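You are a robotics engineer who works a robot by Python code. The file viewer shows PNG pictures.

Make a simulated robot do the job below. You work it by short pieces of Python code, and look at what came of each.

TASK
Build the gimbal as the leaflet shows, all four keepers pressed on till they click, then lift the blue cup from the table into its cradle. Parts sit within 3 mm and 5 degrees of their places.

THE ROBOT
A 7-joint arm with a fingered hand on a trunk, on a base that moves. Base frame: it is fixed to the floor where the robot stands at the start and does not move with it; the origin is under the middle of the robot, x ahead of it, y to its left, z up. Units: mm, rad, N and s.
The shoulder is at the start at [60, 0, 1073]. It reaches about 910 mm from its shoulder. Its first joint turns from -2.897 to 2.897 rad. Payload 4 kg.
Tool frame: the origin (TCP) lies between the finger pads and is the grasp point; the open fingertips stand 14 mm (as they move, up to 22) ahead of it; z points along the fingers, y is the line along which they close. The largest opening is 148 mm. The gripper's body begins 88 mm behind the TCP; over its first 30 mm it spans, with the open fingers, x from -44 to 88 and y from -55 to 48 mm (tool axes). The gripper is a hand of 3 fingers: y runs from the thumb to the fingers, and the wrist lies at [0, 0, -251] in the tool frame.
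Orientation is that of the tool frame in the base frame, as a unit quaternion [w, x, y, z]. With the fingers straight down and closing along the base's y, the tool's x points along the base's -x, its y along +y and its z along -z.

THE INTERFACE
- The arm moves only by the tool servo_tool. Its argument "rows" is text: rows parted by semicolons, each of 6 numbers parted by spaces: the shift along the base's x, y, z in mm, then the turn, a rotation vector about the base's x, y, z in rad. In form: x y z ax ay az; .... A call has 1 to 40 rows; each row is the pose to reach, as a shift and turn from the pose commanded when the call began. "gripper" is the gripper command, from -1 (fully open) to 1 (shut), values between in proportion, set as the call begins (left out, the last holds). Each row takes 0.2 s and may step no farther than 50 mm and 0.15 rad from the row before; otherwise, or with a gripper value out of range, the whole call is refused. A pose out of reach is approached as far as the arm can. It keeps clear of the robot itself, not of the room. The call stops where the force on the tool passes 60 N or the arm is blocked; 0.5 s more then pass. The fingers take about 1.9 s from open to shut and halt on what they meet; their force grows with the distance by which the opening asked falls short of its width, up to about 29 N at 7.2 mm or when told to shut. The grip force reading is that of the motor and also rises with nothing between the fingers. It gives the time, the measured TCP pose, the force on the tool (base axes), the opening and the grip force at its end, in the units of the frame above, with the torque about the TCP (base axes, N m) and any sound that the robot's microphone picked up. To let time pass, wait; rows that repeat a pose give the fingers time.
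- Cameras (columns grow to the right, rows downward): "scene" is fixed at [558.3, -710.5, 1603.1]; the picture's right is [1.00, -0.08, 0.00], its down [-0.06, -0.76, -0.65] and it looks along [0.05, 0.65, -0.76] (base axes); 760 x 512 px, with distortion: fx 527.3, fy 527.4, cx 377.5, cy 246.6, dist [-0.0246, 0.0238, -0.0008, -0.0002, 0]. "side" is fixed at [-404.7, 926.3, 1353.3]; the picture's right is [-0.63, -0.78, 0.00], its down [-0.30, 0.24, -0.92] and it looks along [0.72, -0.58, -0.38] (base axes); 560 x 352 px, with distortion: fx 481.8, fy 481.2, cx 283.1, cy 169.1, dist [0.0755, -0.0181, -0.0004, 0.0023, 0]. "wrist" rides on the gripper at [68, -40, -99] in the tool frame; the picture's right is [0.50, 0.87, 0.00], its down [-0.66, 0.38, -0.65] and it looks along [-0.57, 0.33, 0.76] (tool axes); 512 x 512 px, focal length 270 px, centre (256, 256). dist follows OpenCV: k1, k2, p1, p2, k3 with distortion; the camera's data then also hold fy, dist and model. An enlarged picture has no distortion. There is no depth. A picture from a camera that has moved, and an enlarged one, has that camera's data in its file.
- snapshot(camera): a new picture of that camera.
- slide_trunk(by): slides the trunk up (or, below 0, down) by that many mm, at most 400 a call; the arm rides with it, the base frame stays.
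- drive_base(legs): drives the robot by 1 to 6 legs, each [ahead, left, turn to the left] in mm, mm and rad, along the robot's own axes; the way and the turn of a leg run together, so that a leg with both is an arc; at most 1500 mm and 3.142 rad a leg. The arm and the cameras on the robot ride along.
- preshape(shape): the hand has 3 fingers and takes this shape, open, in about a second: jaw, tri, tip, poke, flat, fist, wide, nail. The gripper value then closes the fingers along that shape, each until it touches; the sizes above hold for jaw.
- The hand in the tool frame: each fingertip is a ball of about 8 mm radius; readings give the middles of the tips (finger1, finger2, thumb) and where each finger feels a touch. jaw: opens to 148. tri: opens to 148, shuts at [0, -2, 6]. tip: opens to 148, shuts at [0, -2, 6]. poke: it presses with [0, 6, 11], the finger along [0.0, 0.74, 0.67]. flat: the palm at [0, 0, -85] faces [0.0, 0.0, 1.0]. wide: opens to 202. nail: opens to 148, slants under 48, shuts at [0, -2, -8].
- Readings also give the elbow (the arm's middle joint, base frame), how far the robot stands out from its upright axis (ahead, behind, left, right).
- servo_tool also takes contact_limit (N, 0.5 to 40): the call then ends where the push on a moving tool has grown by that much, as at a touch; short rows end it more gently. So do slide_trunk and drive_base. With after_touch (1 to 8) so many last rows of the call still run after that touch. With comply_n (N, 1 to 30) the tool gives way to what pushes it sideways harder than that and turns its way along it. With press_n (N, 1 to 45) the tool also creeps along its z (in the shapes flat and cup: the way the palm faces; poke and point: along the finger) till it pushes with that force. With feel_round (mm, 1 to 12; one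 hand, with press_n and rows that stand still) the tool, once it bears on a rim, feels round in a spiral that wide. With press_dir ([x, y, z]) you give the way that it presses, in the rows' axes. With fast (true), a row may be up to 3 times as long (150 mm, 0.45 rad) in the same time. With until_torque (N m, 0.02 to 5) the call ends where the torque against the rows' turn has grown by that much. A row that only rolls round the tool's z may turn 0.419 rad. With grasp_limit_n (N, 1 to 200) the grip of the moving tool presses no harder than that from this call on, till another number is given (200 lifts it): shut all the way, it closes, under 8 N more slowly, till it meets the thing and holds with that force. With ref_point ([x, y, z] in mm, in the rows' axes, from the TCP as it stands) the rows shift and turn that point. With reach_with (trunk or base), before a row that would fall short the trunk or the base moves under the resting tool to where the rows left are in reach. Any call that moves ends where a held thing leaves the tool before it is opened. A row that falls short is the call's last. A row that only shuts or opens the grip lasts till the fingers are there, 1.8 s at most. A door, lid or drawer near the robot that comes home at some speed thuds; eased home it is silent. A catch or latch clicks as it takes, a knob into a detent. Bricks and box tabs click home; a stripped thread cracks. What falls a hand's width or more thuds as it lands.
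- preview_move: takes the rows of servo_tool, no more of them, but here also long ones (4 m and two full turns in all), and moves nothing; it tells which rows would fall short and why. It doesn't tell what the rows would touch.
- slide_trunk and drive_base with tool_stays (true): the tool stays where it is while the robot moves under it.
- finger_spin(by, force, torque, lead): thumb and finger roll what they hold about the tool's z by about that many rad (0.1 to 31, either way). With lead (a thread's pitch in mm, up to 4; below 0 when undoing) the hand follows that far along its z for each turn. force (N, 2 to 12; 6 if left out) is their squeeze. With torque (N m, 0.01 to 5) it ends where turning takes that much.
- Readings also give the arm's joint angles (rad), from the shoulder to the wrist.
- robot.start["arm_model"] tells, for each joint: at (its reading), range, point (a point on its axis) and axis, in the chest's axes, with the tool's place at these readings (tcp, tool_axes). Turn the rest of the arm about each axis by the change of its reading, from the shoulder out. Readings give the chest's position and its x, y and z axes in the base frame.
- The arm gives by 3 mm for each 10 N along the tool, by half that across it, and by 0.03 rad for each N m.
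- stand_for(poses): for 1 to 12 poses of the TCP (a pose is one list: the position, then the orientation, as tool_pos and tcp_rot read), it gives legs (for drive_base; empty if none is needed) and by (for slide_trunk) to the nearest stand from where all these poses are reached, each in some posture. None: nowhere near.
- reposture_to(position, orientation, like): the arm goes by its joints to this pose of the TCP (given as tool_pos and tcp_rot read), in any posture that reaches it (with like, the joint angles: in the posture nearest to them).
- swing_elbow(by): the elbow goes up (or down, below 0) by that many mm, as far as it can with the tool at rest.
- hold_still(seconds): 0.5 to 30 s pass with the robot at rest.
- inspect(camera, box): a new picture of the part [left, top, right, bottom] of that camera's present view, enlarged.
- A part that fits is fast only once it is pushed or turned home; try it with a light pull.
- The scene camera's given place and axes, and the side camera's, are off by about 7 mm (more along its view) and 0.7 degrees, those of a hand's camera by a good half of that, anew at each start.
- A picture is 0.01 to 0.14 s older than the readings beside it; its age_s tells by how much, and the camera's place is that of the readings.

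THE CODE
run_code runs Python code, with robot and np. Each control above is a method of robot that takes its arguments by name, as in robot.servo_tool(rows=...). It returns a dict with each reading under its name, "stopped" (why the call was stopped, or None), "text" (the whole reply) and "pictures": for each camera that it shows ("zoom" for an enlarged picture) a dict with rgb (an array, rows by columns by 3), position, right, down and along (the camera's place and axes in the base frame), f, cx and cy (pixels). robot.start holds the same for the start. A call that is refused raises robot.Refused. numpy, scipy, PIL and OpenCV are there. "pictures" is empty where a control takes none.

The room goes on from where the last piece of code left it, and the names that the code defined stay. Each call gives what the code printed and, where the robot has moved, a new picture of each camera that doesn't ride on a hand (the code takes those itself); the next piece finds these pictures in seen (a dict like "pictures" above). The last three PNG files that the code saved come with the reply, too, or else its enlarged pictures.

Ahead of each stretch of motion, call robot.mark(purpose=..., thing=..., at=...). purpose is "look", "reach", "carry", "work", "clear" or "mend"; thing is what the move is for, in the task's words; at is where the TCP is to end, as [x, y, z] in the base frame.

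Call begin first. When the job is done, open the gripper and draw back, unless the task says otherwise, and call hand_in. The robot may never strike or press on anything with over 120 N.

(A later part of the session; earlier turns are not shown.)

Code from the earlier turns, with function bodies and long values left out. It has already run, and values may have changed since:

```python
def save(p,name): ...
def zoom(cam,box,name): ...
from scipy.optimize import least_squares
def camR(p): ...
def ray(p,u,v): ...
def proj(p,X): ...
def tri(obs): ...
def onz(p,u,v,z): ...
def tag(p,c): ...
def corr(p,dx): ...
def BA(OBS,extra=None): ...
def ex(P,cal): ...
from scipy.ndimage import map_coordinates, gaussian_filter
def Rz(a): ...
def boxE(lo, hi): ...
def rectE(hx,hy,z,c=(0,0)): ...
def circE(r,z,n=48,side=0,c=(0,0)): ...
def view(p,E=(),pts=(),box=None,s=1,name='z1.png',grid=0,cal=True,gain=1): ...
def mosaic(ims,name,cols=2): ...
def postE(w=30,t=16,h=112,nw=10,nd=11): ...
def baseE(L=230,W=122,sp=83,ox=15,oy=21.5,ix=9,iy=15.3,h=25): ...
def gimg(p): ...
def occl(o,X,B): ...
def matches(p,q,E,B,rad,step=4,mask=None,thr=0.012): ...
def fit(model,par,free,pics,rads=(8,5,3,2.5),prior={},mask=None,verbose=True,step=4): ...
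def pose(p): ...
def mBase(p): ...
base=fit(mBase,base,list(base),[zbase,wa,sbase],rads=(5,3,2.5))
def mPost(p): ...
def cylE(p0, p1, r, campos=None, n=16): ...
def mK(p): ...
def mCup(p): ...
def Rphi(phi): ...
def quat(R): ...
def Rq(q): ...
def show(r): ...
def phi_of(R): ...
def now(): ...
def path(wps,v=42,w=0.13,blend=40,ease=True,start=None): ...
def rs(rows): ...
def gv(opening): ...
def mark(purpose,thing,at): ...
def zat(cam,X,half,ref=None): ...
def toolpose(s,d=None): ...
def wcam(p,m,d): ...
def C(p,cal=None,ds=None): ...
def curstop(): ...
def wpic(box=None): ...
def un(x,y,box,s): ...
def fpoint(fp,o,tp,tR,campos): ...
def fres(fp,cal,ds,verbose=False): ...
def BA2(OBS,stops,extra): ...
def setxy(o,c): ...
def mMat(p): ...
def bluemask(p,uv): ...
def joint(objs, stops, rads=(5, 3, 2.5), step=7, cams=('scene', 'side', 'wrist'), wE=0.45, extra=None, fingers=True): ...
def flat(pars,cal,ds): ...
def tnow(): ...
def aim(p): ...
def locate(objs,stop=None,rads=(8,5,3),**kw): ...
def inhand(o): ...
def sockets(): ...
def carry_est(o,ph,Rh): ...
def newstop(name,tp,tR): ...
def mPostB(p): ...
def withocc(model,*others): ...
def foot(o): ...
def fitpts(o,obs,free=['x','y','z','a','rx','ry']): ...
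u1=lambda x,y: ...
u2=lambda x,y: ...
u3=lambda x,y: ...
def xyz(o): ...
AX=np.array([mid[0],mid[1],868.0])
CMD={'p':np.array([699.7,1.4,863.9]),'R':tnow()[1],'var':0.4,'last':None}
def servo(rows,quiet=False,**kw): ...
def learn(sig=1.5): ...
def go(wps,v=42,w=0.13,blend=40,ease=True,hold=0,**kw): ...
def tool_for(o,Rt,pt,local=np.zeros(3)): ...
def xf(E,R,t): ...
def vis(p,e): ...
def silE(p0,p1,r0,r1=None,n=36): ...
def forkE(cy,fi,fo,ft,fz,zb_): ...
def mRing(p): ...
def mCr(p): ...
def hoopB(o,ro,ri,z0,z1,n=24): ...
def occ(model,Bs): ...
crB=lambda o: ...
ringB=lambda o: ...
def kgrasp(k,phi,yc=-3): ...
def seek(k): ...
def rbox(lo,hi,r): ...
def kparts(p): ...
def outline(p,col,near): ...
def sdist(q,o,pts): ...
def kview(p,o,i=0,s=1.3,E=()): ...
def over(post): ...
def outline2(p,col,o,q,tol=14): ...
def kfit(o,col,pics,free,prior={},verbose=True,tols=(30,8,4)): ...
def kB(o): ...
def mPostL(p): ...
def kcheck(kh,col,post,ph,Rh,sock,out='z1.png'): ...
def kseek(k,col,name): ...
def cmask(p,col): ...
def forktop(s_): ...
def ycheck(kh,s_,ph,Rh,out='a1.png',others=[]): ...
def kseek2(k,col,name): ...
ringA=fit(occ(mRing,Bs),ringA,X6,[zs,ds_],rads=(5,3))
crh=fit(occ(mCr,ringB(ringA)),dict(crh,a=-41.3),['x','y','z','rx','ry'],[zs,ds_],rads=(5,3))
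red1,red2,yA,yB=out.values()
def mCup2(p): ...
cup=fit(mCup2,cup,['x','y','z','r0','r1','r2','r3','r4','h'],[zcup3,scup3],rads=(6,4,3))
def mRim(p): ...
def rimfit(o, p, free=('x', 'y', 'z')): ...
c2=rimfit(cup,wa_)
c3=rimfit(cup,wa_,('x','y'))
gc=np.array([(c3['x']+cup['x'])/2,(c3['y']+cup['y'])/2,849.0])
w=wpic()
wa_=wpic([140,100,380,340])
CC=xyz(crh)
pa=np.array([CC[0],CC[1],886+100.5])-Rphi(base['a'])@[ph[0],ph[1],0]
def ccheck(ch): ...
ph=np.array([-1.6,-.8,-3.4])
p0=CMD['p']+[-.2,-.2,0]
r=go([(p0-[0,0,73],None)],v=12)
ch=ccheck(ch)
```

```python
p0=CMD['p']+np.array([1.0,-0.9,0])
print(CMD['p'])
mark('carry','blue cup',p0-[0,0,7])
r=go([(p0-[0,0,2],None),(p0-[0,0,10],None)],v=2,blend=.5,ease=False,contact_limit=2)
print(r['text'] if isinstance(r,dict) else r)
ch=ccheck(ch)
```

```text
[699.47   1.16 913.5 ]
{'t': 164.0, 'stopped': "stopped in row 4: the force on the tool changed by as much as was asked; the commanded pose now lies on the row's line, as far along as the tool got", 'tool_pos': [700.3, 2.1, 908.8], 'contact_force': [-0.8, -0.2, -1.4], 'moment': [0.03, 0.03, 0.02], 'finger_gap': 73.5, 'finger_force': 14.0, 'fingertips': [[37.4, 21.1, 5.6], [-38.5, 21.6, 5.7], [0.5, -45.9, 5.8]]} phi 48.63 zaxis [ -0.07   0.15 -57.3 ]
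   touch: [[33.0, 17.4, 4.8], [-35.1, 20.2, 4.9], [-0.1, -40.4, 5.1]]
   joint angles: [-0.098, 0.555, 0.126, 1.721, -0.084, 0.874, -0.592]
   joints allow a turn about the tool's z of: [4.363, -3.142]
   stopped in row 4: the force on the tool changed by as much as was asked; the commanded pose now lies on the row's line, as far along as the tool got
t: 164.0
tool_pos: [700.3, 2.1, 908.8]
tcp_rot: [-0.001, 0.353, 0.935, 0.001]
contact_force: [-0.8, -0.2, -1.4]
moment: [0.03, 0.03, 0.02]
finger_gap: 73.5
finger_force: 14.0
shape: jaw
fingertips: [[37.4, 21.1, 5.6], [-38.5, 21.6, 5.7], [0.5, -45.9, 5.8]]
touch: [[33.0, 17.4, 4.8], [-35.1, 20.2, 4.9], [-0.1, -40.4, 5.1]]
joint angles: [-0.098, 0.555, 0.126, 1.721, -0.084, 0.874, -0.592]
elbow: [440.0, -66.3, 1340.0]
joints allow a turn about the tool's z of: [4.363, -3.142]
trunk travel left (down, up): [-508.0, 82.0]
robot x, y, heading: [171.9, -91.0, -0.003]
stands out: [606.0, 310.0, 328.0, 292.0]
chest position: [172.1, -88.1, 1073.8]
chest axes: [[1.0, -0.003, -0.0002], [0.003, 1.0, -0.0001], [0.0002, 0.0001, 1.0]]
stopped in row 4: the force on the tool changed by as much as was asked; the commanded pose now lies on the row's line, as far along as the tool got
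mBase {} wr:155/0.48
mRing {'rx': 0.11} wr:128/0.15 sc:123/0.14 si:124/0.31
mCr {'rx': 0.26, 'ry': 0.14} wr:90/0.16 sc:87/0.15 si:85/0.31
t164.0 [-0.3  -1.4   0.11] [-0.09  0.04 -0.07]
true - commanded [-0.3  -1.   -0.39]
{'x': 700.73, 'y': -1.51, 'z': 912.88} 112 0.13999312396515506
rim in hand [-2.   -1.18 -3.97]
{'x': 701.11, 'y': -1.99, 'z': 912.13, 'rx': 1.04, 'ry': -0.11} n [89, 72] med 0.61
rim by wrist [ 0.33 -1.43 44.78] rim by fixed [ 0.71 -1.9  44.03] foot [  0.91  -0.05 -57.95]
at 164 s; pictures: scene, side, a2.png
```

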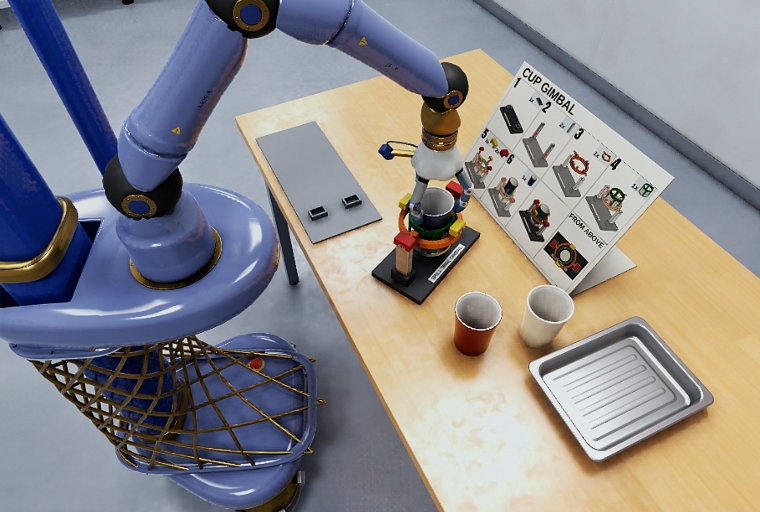

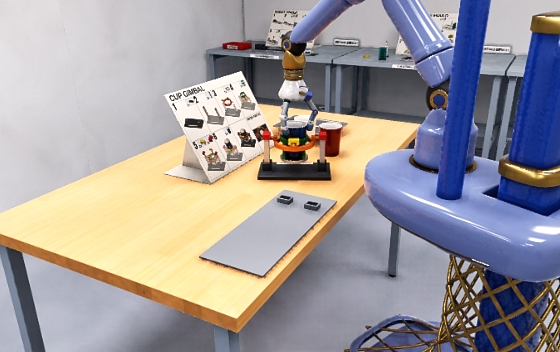

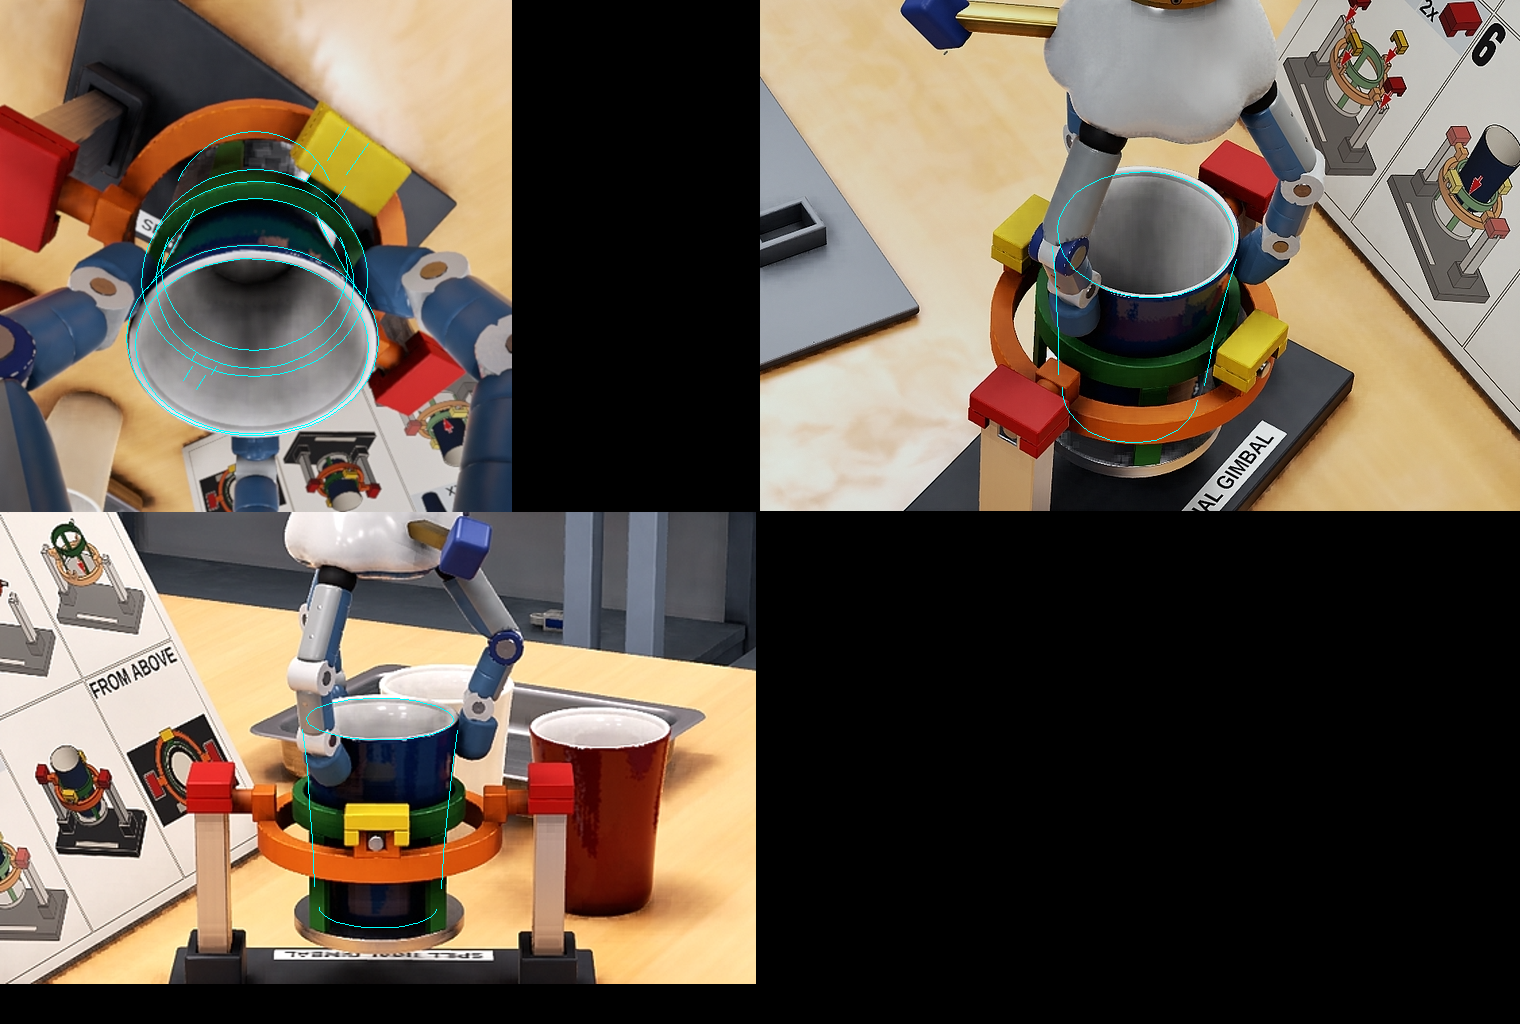

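```python
r=robot.hold_still(seconds=0.8)
print(r['text'])
print(CMD['p'])
```

```text
t: 164.8
tool_pos: [700.4, 2.2, 908.6]
tcp_rot: [-0.001, 0.353, 0.935, 0.001]
contact_force: [0.7, 1.0, -2.0]
mean force: [-0.09, 0.09, -1.64]
moment: [0.01, 0.0, 0.0]
finger_gap: 74.0
finger_force: 13.8
shape: jaw
fingertips: [[37.4, 21.1, 5.6], [-41.5, 22.3, 6.3], [1.1, -45.4, 5.9]]
touch: [[33.0, 19.1, 5.1], [-35.0, 20.5, 4.4], [-0.1, -40.2, 5.1]]
joint angles: [-0.098, 0.555, 0.127, 1.721, -0.082, 0.873, -0.592]
elbow: [440.0, -66.3, 1340.0]
trunk travel left (down, up): [-508.0, 82.0]
robot x, y, heading: [171.9, -91.0, -0.003]
stands out: [606.0, 310.0, 328.0, 292.0]
chest position: [172.2, -88.0, 1073.8]
chest axes: [[1.0, -0.003, -0.0002], [0.003, 1.0, -0.0001], [0.0002, 0.0001, 1.0]]
[700.3   1.7 909.3]
at 165 s; pictures: scene, side
```

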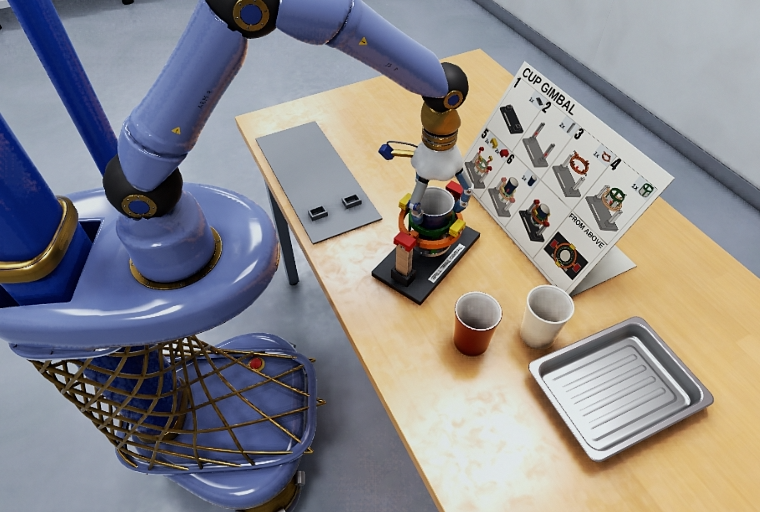

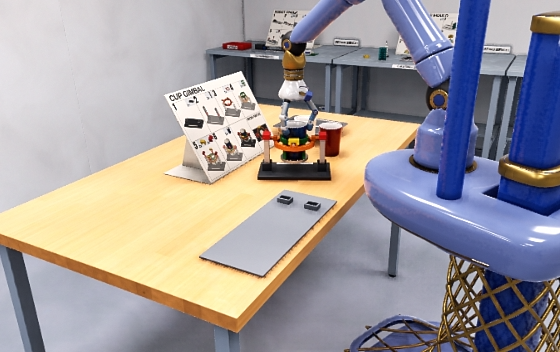

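```python
p0=CMD['p']+np.array([-0.3,0.4,0])
mark('carry','blue cup',p0-[0,0,3])
r=go([(p0-[0,0,1],None),(p0-[0,0,5],None)],v=2,blend=.5,ease=False,contact_limit=3.5)
print(CMD['p'])
ch=ccheck(ch)
```

```text
{'t': 165.9, 'stopped': "stopped in row 3: the force on the tool changed by as much as was asked; the commanded pose now lies on the row's line, as far along as the tool got", 'tool_pos': [700.2, 2.3, 908.5], 'contact_force': [-0.2, -1.1, -0.7], 'moment': [0.0, 0.02, -0.03], 'finger_gap': 74.0, 'finger_force': 14.3, 'fingertips': [[37.4, 21.1, 5.6], [-38.8, 22.7, 6.8], [1.1, -45.4, 5.9]]} phi 48.63 zaxis [ -0.07   0.15 -57.3 ]
   touch: [[33.2, 19.2, 5.3], [-35.1, 19.4, 4.9], [-0.2, -40.6, 5.4]]
   joint angles: [-0.098, 0.555, 0.126, 1.721, -0.084, 0.873, -0.59]
   joints allow a turn about the tool's z of: [4.363, -3.142]
   stopped in row 3: the force on the tool changed by as much as was asked; the commanded pose now lies on the row's line, as far along as the tool got
[700.2   1.9 909. ]
mBase {} wr:148/0.52
mRing {'rx': 0.11} wr:128/0.16 sc:124/0.14 si:124/0.31
mCr {'rx': -0.21, 'ry': 0.11} wr:90/0.13 sc:87/0.17 si:87/0.33
t165.9 [-0.29 -1.35  0.15] [-0.09  0.02 -0.07]
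true - commanded [-0.29 -0.95 -0.35]
{'x': 700.88, 'y': -1.17, 'z': 912.81} 112 0.20298047785049533
rim in hand [-2.11 -0.94 -4.16]
{'x': 700.64, 'y': -1.5, 'z': 912.26, 'rx': 0.8, 'ry': 0.19} n [100, 73] med 0.41
rim by wrist [ 0.48 -1.08 44.71] rim by fixed [ 0.24 -1.41 44.16] foot [ -0.1    0.01 -57.83]
at 166 s; pictures: scene, side, a2.png
```

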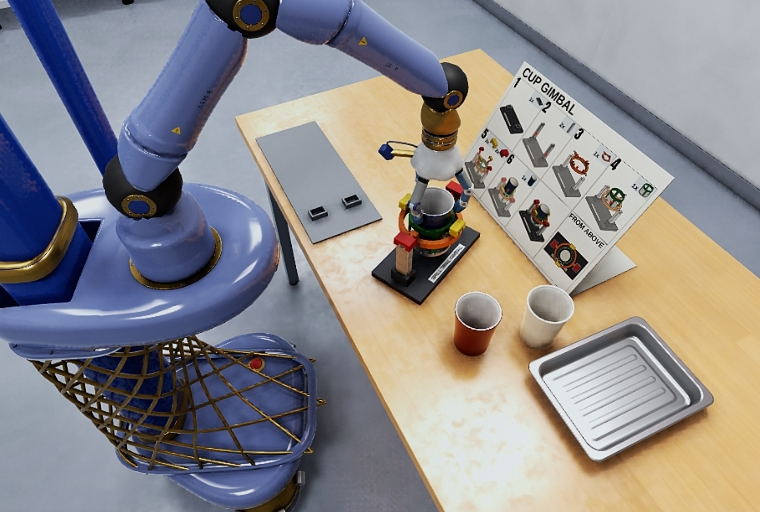

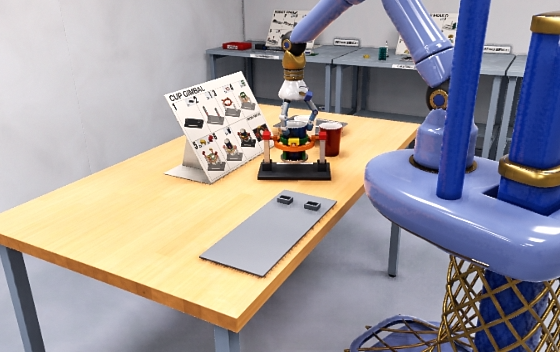

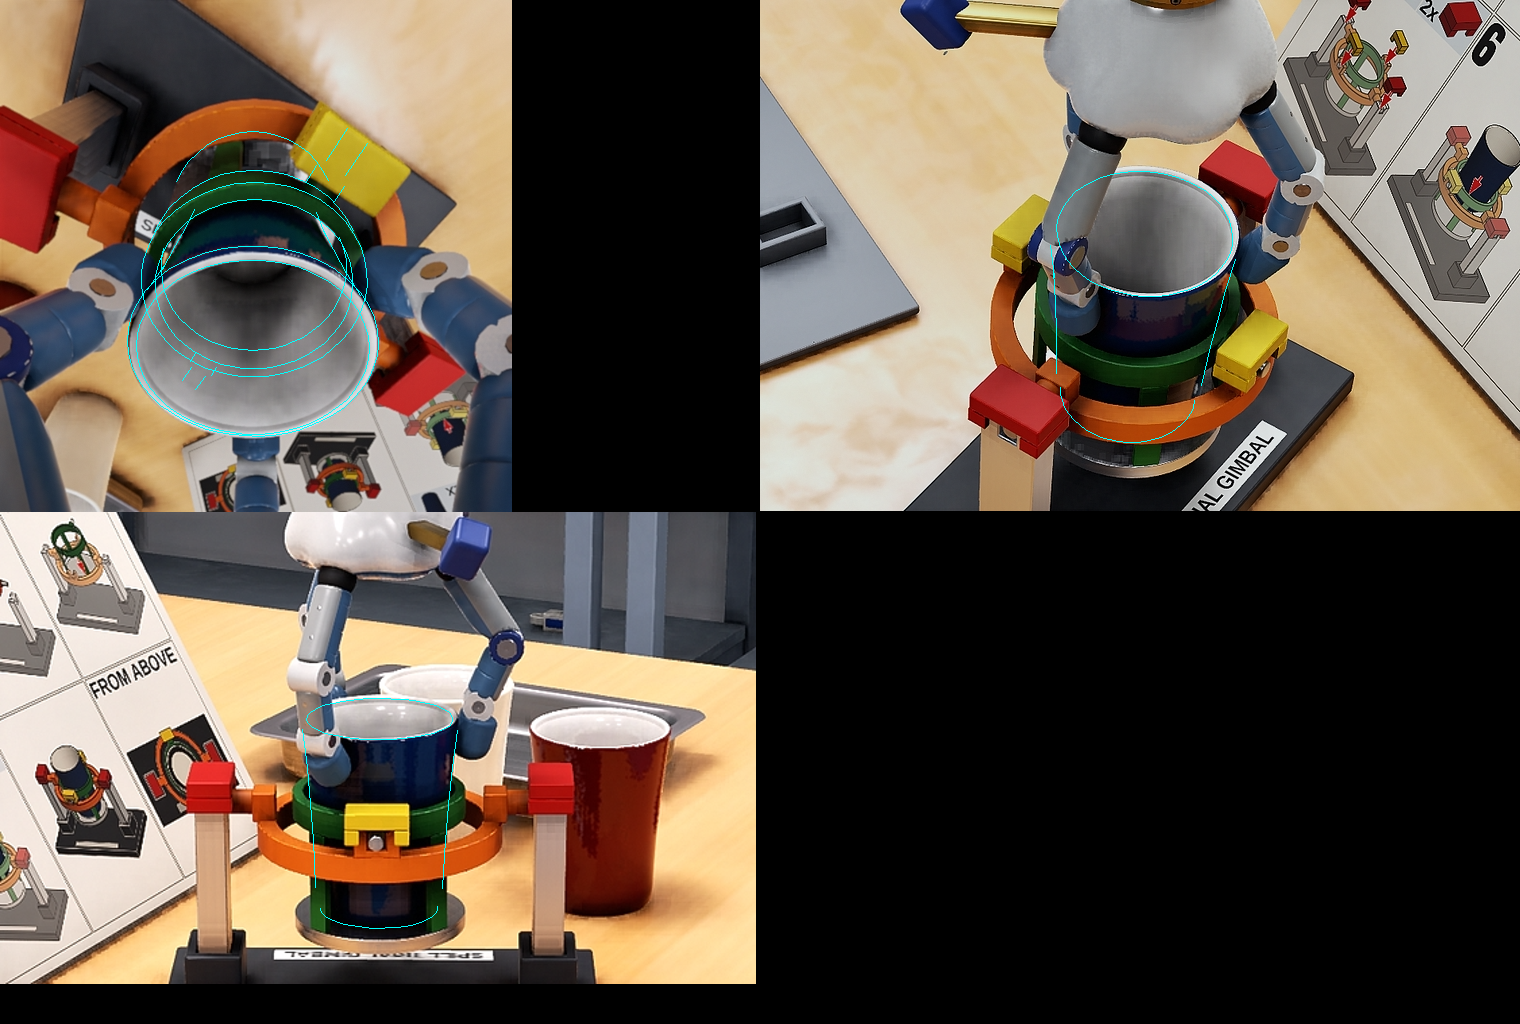

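```python
import inspect as _i
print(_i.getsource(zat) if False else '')
a=zat('side',np.array([700.4,0,815]),47)
b=zat('scene',np.array([700.4,0,815]),45)
print(type(a))
try:
    mosaic([a['rgb'],b['rgb']],'a3.png',1)
except Exception as e:
    print(e)
```

```text
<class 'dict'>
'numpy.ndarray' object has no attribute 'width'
at 166 s; pictures: 452_zoom.png, 453_zoom.png
```

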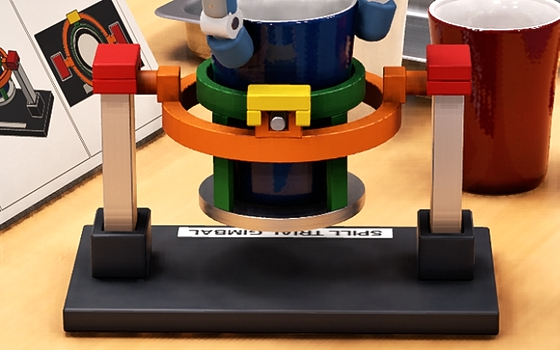

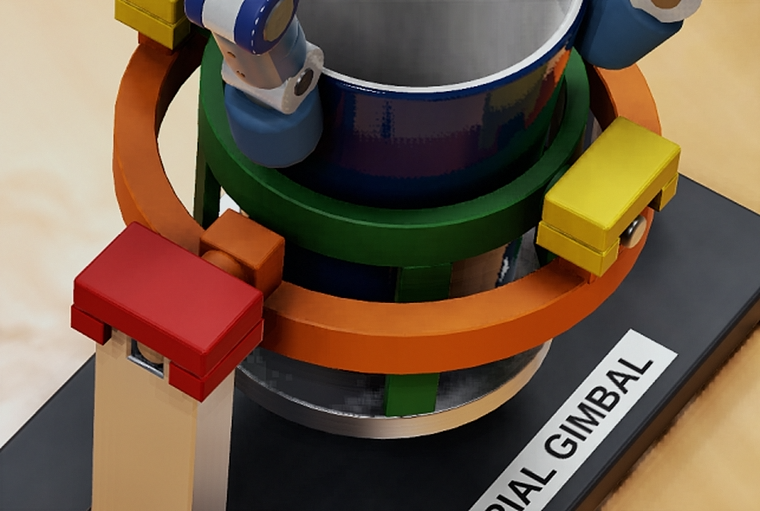

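```python
p0=CMD['p'].copy()
pe=np.array([p0[0]-90,p0[1],1060])
mark('clear','blue cup',pe)
r=servo(np.zeros((2,6)),gripper=gv(115))
print(r['finger_gap'],r['fingertips'],r.get('touch'),r['stopped'])
if r['finger_gap']>95:
    r=go([(p0+[0,0,75],None),(pe,None)],v=25,blend=30,gripper=-1)
print(CMD['p'])
```

```text
{'t': 171.2, 'stopped': None, 'tool_pos': [699.6, 1.3, 908.9], 'contact_force': [-0.3, -0.1, 0.6], 'moment': [0.0, -0.01, 0.06], 'finger_gap': 110.8, 'finger_force': 0.0, 'fingertips': [[57.4, 31.6, 6.2], [-56.3, 31.9, 6.6], [-0.1, -65.5, 6.2]]} phi 48.63 zaxis [ -0.07   0.15 -57.3 ]
   mean force: [-0.02, -0.03, -0.03]
   joint angles: [-0.096, 0.555, 0.126, 1.721, -0.084, 0.873, -0.592]
   joints allow a turn about the tool's z of: [4.363, -3.142]
110.8 [[57.4, 31.6, 6.2], [-56.3, 31.9, 6.6], [-0.1, -65.5, 6.2]] None None
{'t': 173.8, 'stopped': None, 'tool_pos': [608.9, 2.7, 1060.6], 'contact_force': [1.6, 0.5, 1.1], 'moment': [0.01, 0.0, 0.01], 'finger_gap': 147.6, 'finger_force': 0.1, 'fingertips': [[71.7, 40.8, 5.4], [-70.6, 41.7, 6.5], [-0.3, -81.6, 5.9]]} phi 48.63 zaxis [ -0.07   0.15 -57.3 ]
   joint angles: [-0.089, 0.12, 0.162, 1.85, -0.017, 1.175, -0.592]
   joints allow a turn about the tool's z of: [3.665, -2.443]
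[ 610.2    1.9 1060. ]
at 174 s; pictures: scene, side
```

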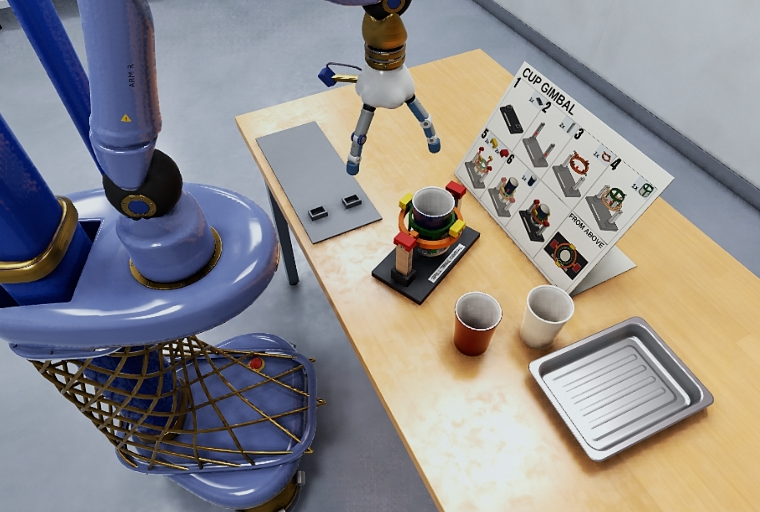

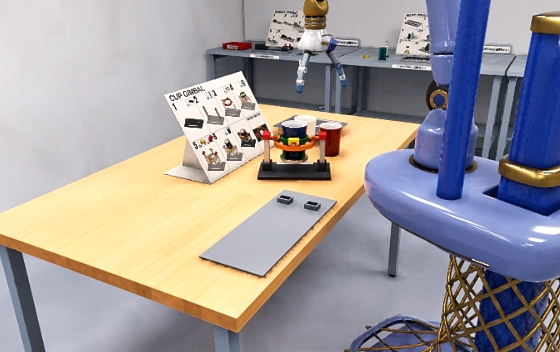

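```python
from PIL import Image
a=zat('side',np.array([700.4,0,845]),50)
b=zat('scene',np.array([700.4,0,850]),75)
c=robot.inspect(camera='scene',box=[490,170,620,290])['pictures']['zoom']
d=robot.snapshot(camera='wrist')['pictures']['wrist']
mosaic([Image.fromarray(x['rgb']) for x in (a,b,c,d)],'a3.png',2)
import dis
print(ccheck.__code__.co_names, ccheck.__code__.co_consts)
print(ch)
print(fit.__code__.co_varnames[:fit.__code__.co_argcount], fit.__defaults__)
```

```text
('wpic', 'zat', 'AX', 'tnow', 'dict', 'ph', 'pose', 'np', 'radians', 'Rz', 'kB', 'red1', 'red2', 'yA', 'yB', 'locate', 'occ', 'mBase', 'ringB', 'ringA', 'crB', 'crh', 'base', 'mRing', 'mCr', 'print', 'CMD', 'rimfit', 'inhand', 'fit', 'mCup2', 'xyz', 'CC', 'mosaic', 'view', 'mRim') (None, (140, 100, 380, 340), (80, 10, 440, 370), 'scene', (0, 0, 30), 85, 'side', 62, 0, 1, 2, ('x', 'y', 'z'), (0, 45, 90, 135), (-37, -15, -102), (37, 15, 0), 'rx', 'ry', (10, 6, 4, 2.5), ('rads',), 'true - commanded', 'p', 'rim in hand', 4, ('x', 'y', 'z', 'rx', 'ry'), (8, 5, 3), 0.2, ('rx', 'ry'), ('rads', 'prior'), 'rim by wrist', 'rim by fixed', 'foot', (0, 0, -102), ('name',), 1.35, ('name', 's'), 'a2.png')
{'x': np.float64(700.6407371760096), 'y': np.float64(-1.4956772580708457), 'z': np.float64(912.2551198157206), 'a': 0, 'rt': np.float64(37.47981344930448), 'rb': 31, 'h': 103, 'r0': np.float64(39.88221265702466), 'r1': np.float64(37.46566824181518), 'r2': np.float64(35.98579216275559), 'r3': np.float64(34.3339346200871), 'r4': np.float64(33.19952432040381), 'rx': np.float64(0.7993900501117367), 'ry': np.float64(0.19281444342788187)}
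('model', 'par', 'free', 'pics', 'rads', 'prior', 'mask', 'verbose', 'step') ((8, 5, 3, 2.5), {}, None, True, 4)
at 174 s; pictures: a3.png
```

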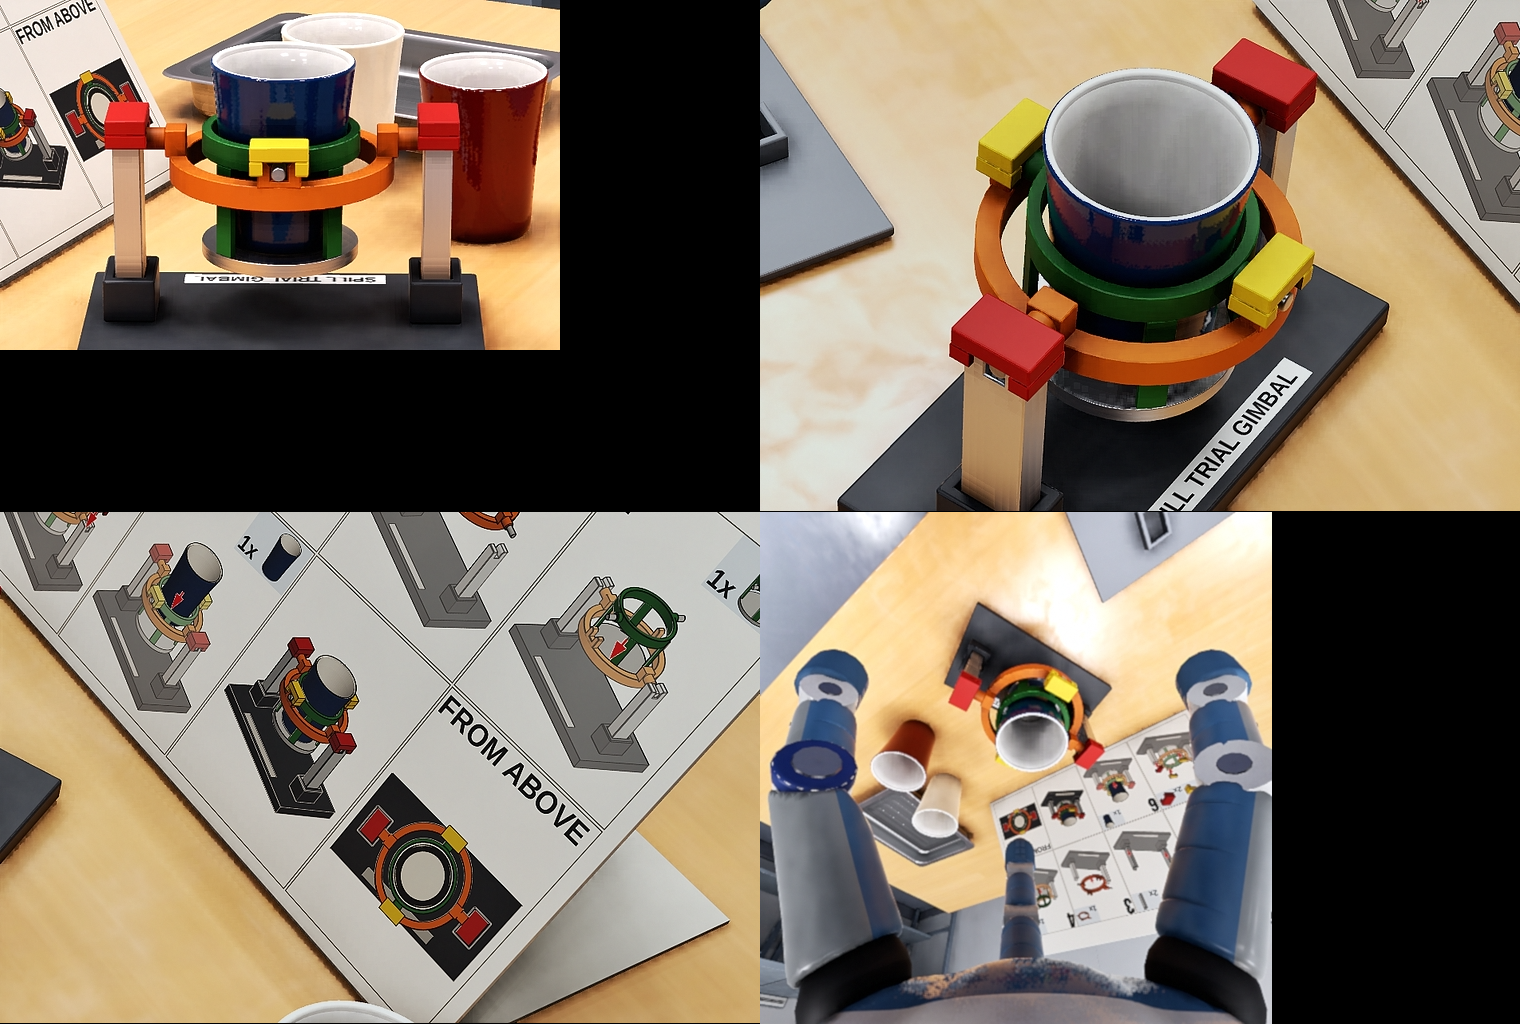

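```python
a=zat('side',np.array([700.4,0,860]),55)
b=zat('scene',np.array([700.4,0,860]),75)
c2=fit(mCup2,dict(ch),('x','y','z','rx','ry'),[b,a],rads=(8,5,3),prior={'rx':0.2,'ry':0.2})
if isinstance(c2,tuple): c2=c2[0]
print('rim rel. cradle',np.array([c2['x'],c2['y'],c2['z']])-CC)
rg=fit(mRing,dict(ringA),('rx',),[b,a],rads=(8,5,3))
cr=fit(mCr,dict(crh),('rx','ry'),[b,a],rads=(8,5,3))
```

```text
{'x': 700.65, 'y': -2.89, 'z': 912.25, 'rx': 2.37, 'ry': 0.37} n [171, 93] med 0.43
rim rel. cradle [ 0.25 -2.81 44.16]
{'rx': 1.27} n [432, 319] med 0.49
{'rx': 1.01, 'ry': 1.34} n [295, 173] med 0.37
at 174 s; pictures: 461_zoom.png, 462_zoom.png
```

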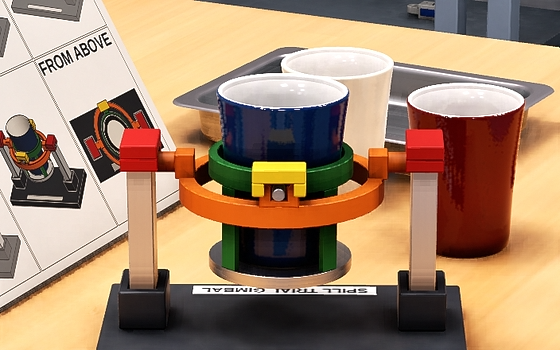

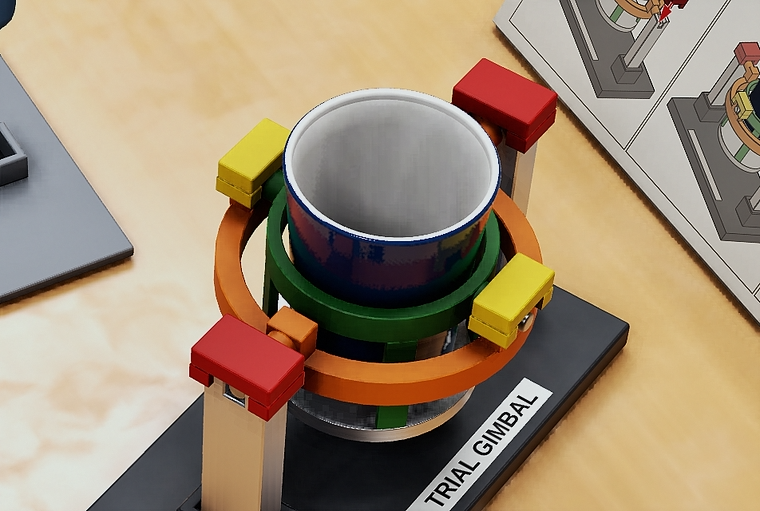

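```python
robot.hold_still(seconds=2)
a=zat('side',np.array([700.4,0,860]),55)
b=zat('scene',np.array([700.4,0,860]),75)
c2=fit(mCup2,dict(ch),('x','y','z','rx','ry'),[b,a],rads=(8,5,3),prior={'rx':0.2,'ry':0.2})
if isinstance(c2,tuple): c2=c2[0]
rg=fit(mRing,dict(ringA),('rx',),[b,a],rads=(8,5,3))
cr=fit(mCr,dict(crh),('rx','ry'),[b,a],rads=(8,5,3))
if isinstance(cr,tuple): cr=cr[0]
Rc,tc=pose(cr) if isinstance(pose(cr),tuple) else (pose(cr),None)
print(cr); 
try:
    Rk,tk=pose(c2)
    print('rim in cradle',Rc.T@(tk-tc),'foot in cradle',Rc.T@(tk+Rk@np.array([0,0,-103])-tc),'rel tilt',np.degrees(np.arccos(Rc[:,2]@Rk[:,2])))
except Exception as e: print(e)
```

```text
{'x': 700.64, 'y': -2.9, 'z': 912.26, 'rx': 2.38, 'ry': 0.36} n [171, 90] med 0.4
{'rx': 1.28} n [434, 320] med 0.5
{'rx': 1.01, 'ry': 1.35} n [294, 176] med 0.36
{'x': np.float64(700.397422353491), 'y': np.float64(-0.08368989290136782), 'z': np.float64(868.0928595653119), 'a': -41.3, 'ro': 44.7127339459569, 'ri': 39.25323757528518, 'zt': np.float64(6.273345768630706), 'h': np.float64(13.111281113299786), 'rd': np.float64(44.63692771549471), 'zd': -60.38742757614929, 'zb': np.float64(-68.17507277815074), 'pe': np.float64(66.52397591893464), 'sh': np.float64(53.572364681400494), 'sr': np.float64(5.292784144931339), 'rx': np.float64(1.0075407743408662), 'ry': np.float64(1.3480108686758154)}
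rim in cradle [ 1.   -1.18 44.23] foot in cradle [  0.11  -0.2  -58.76] rel tilt 0.7354745320080441
at 176 s; pictures: scene, side, 464_zoom.png, 465_zoom.png
```

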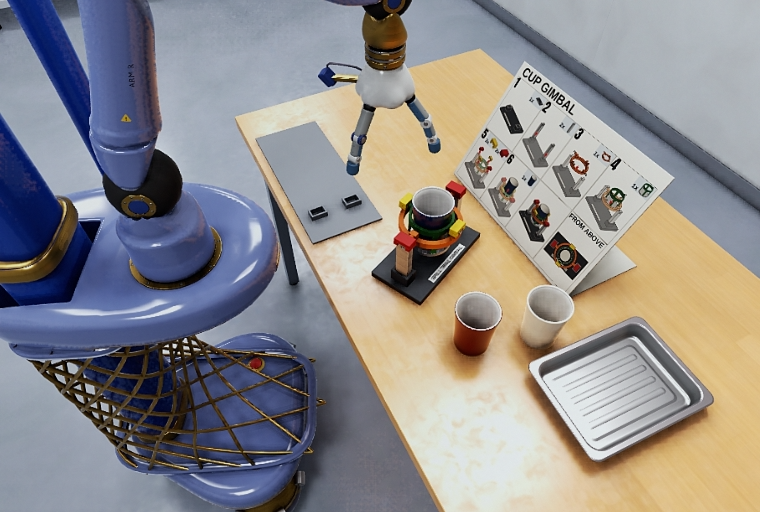

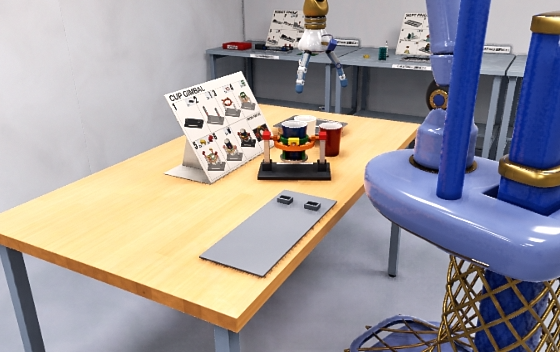

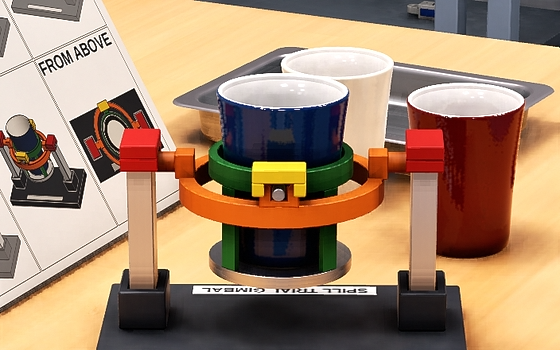

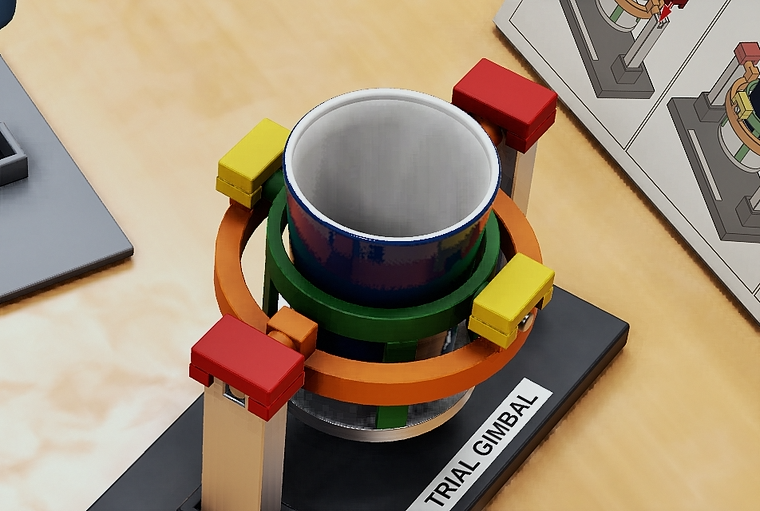

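Request:
hand_in()

```text
Handed in.
```

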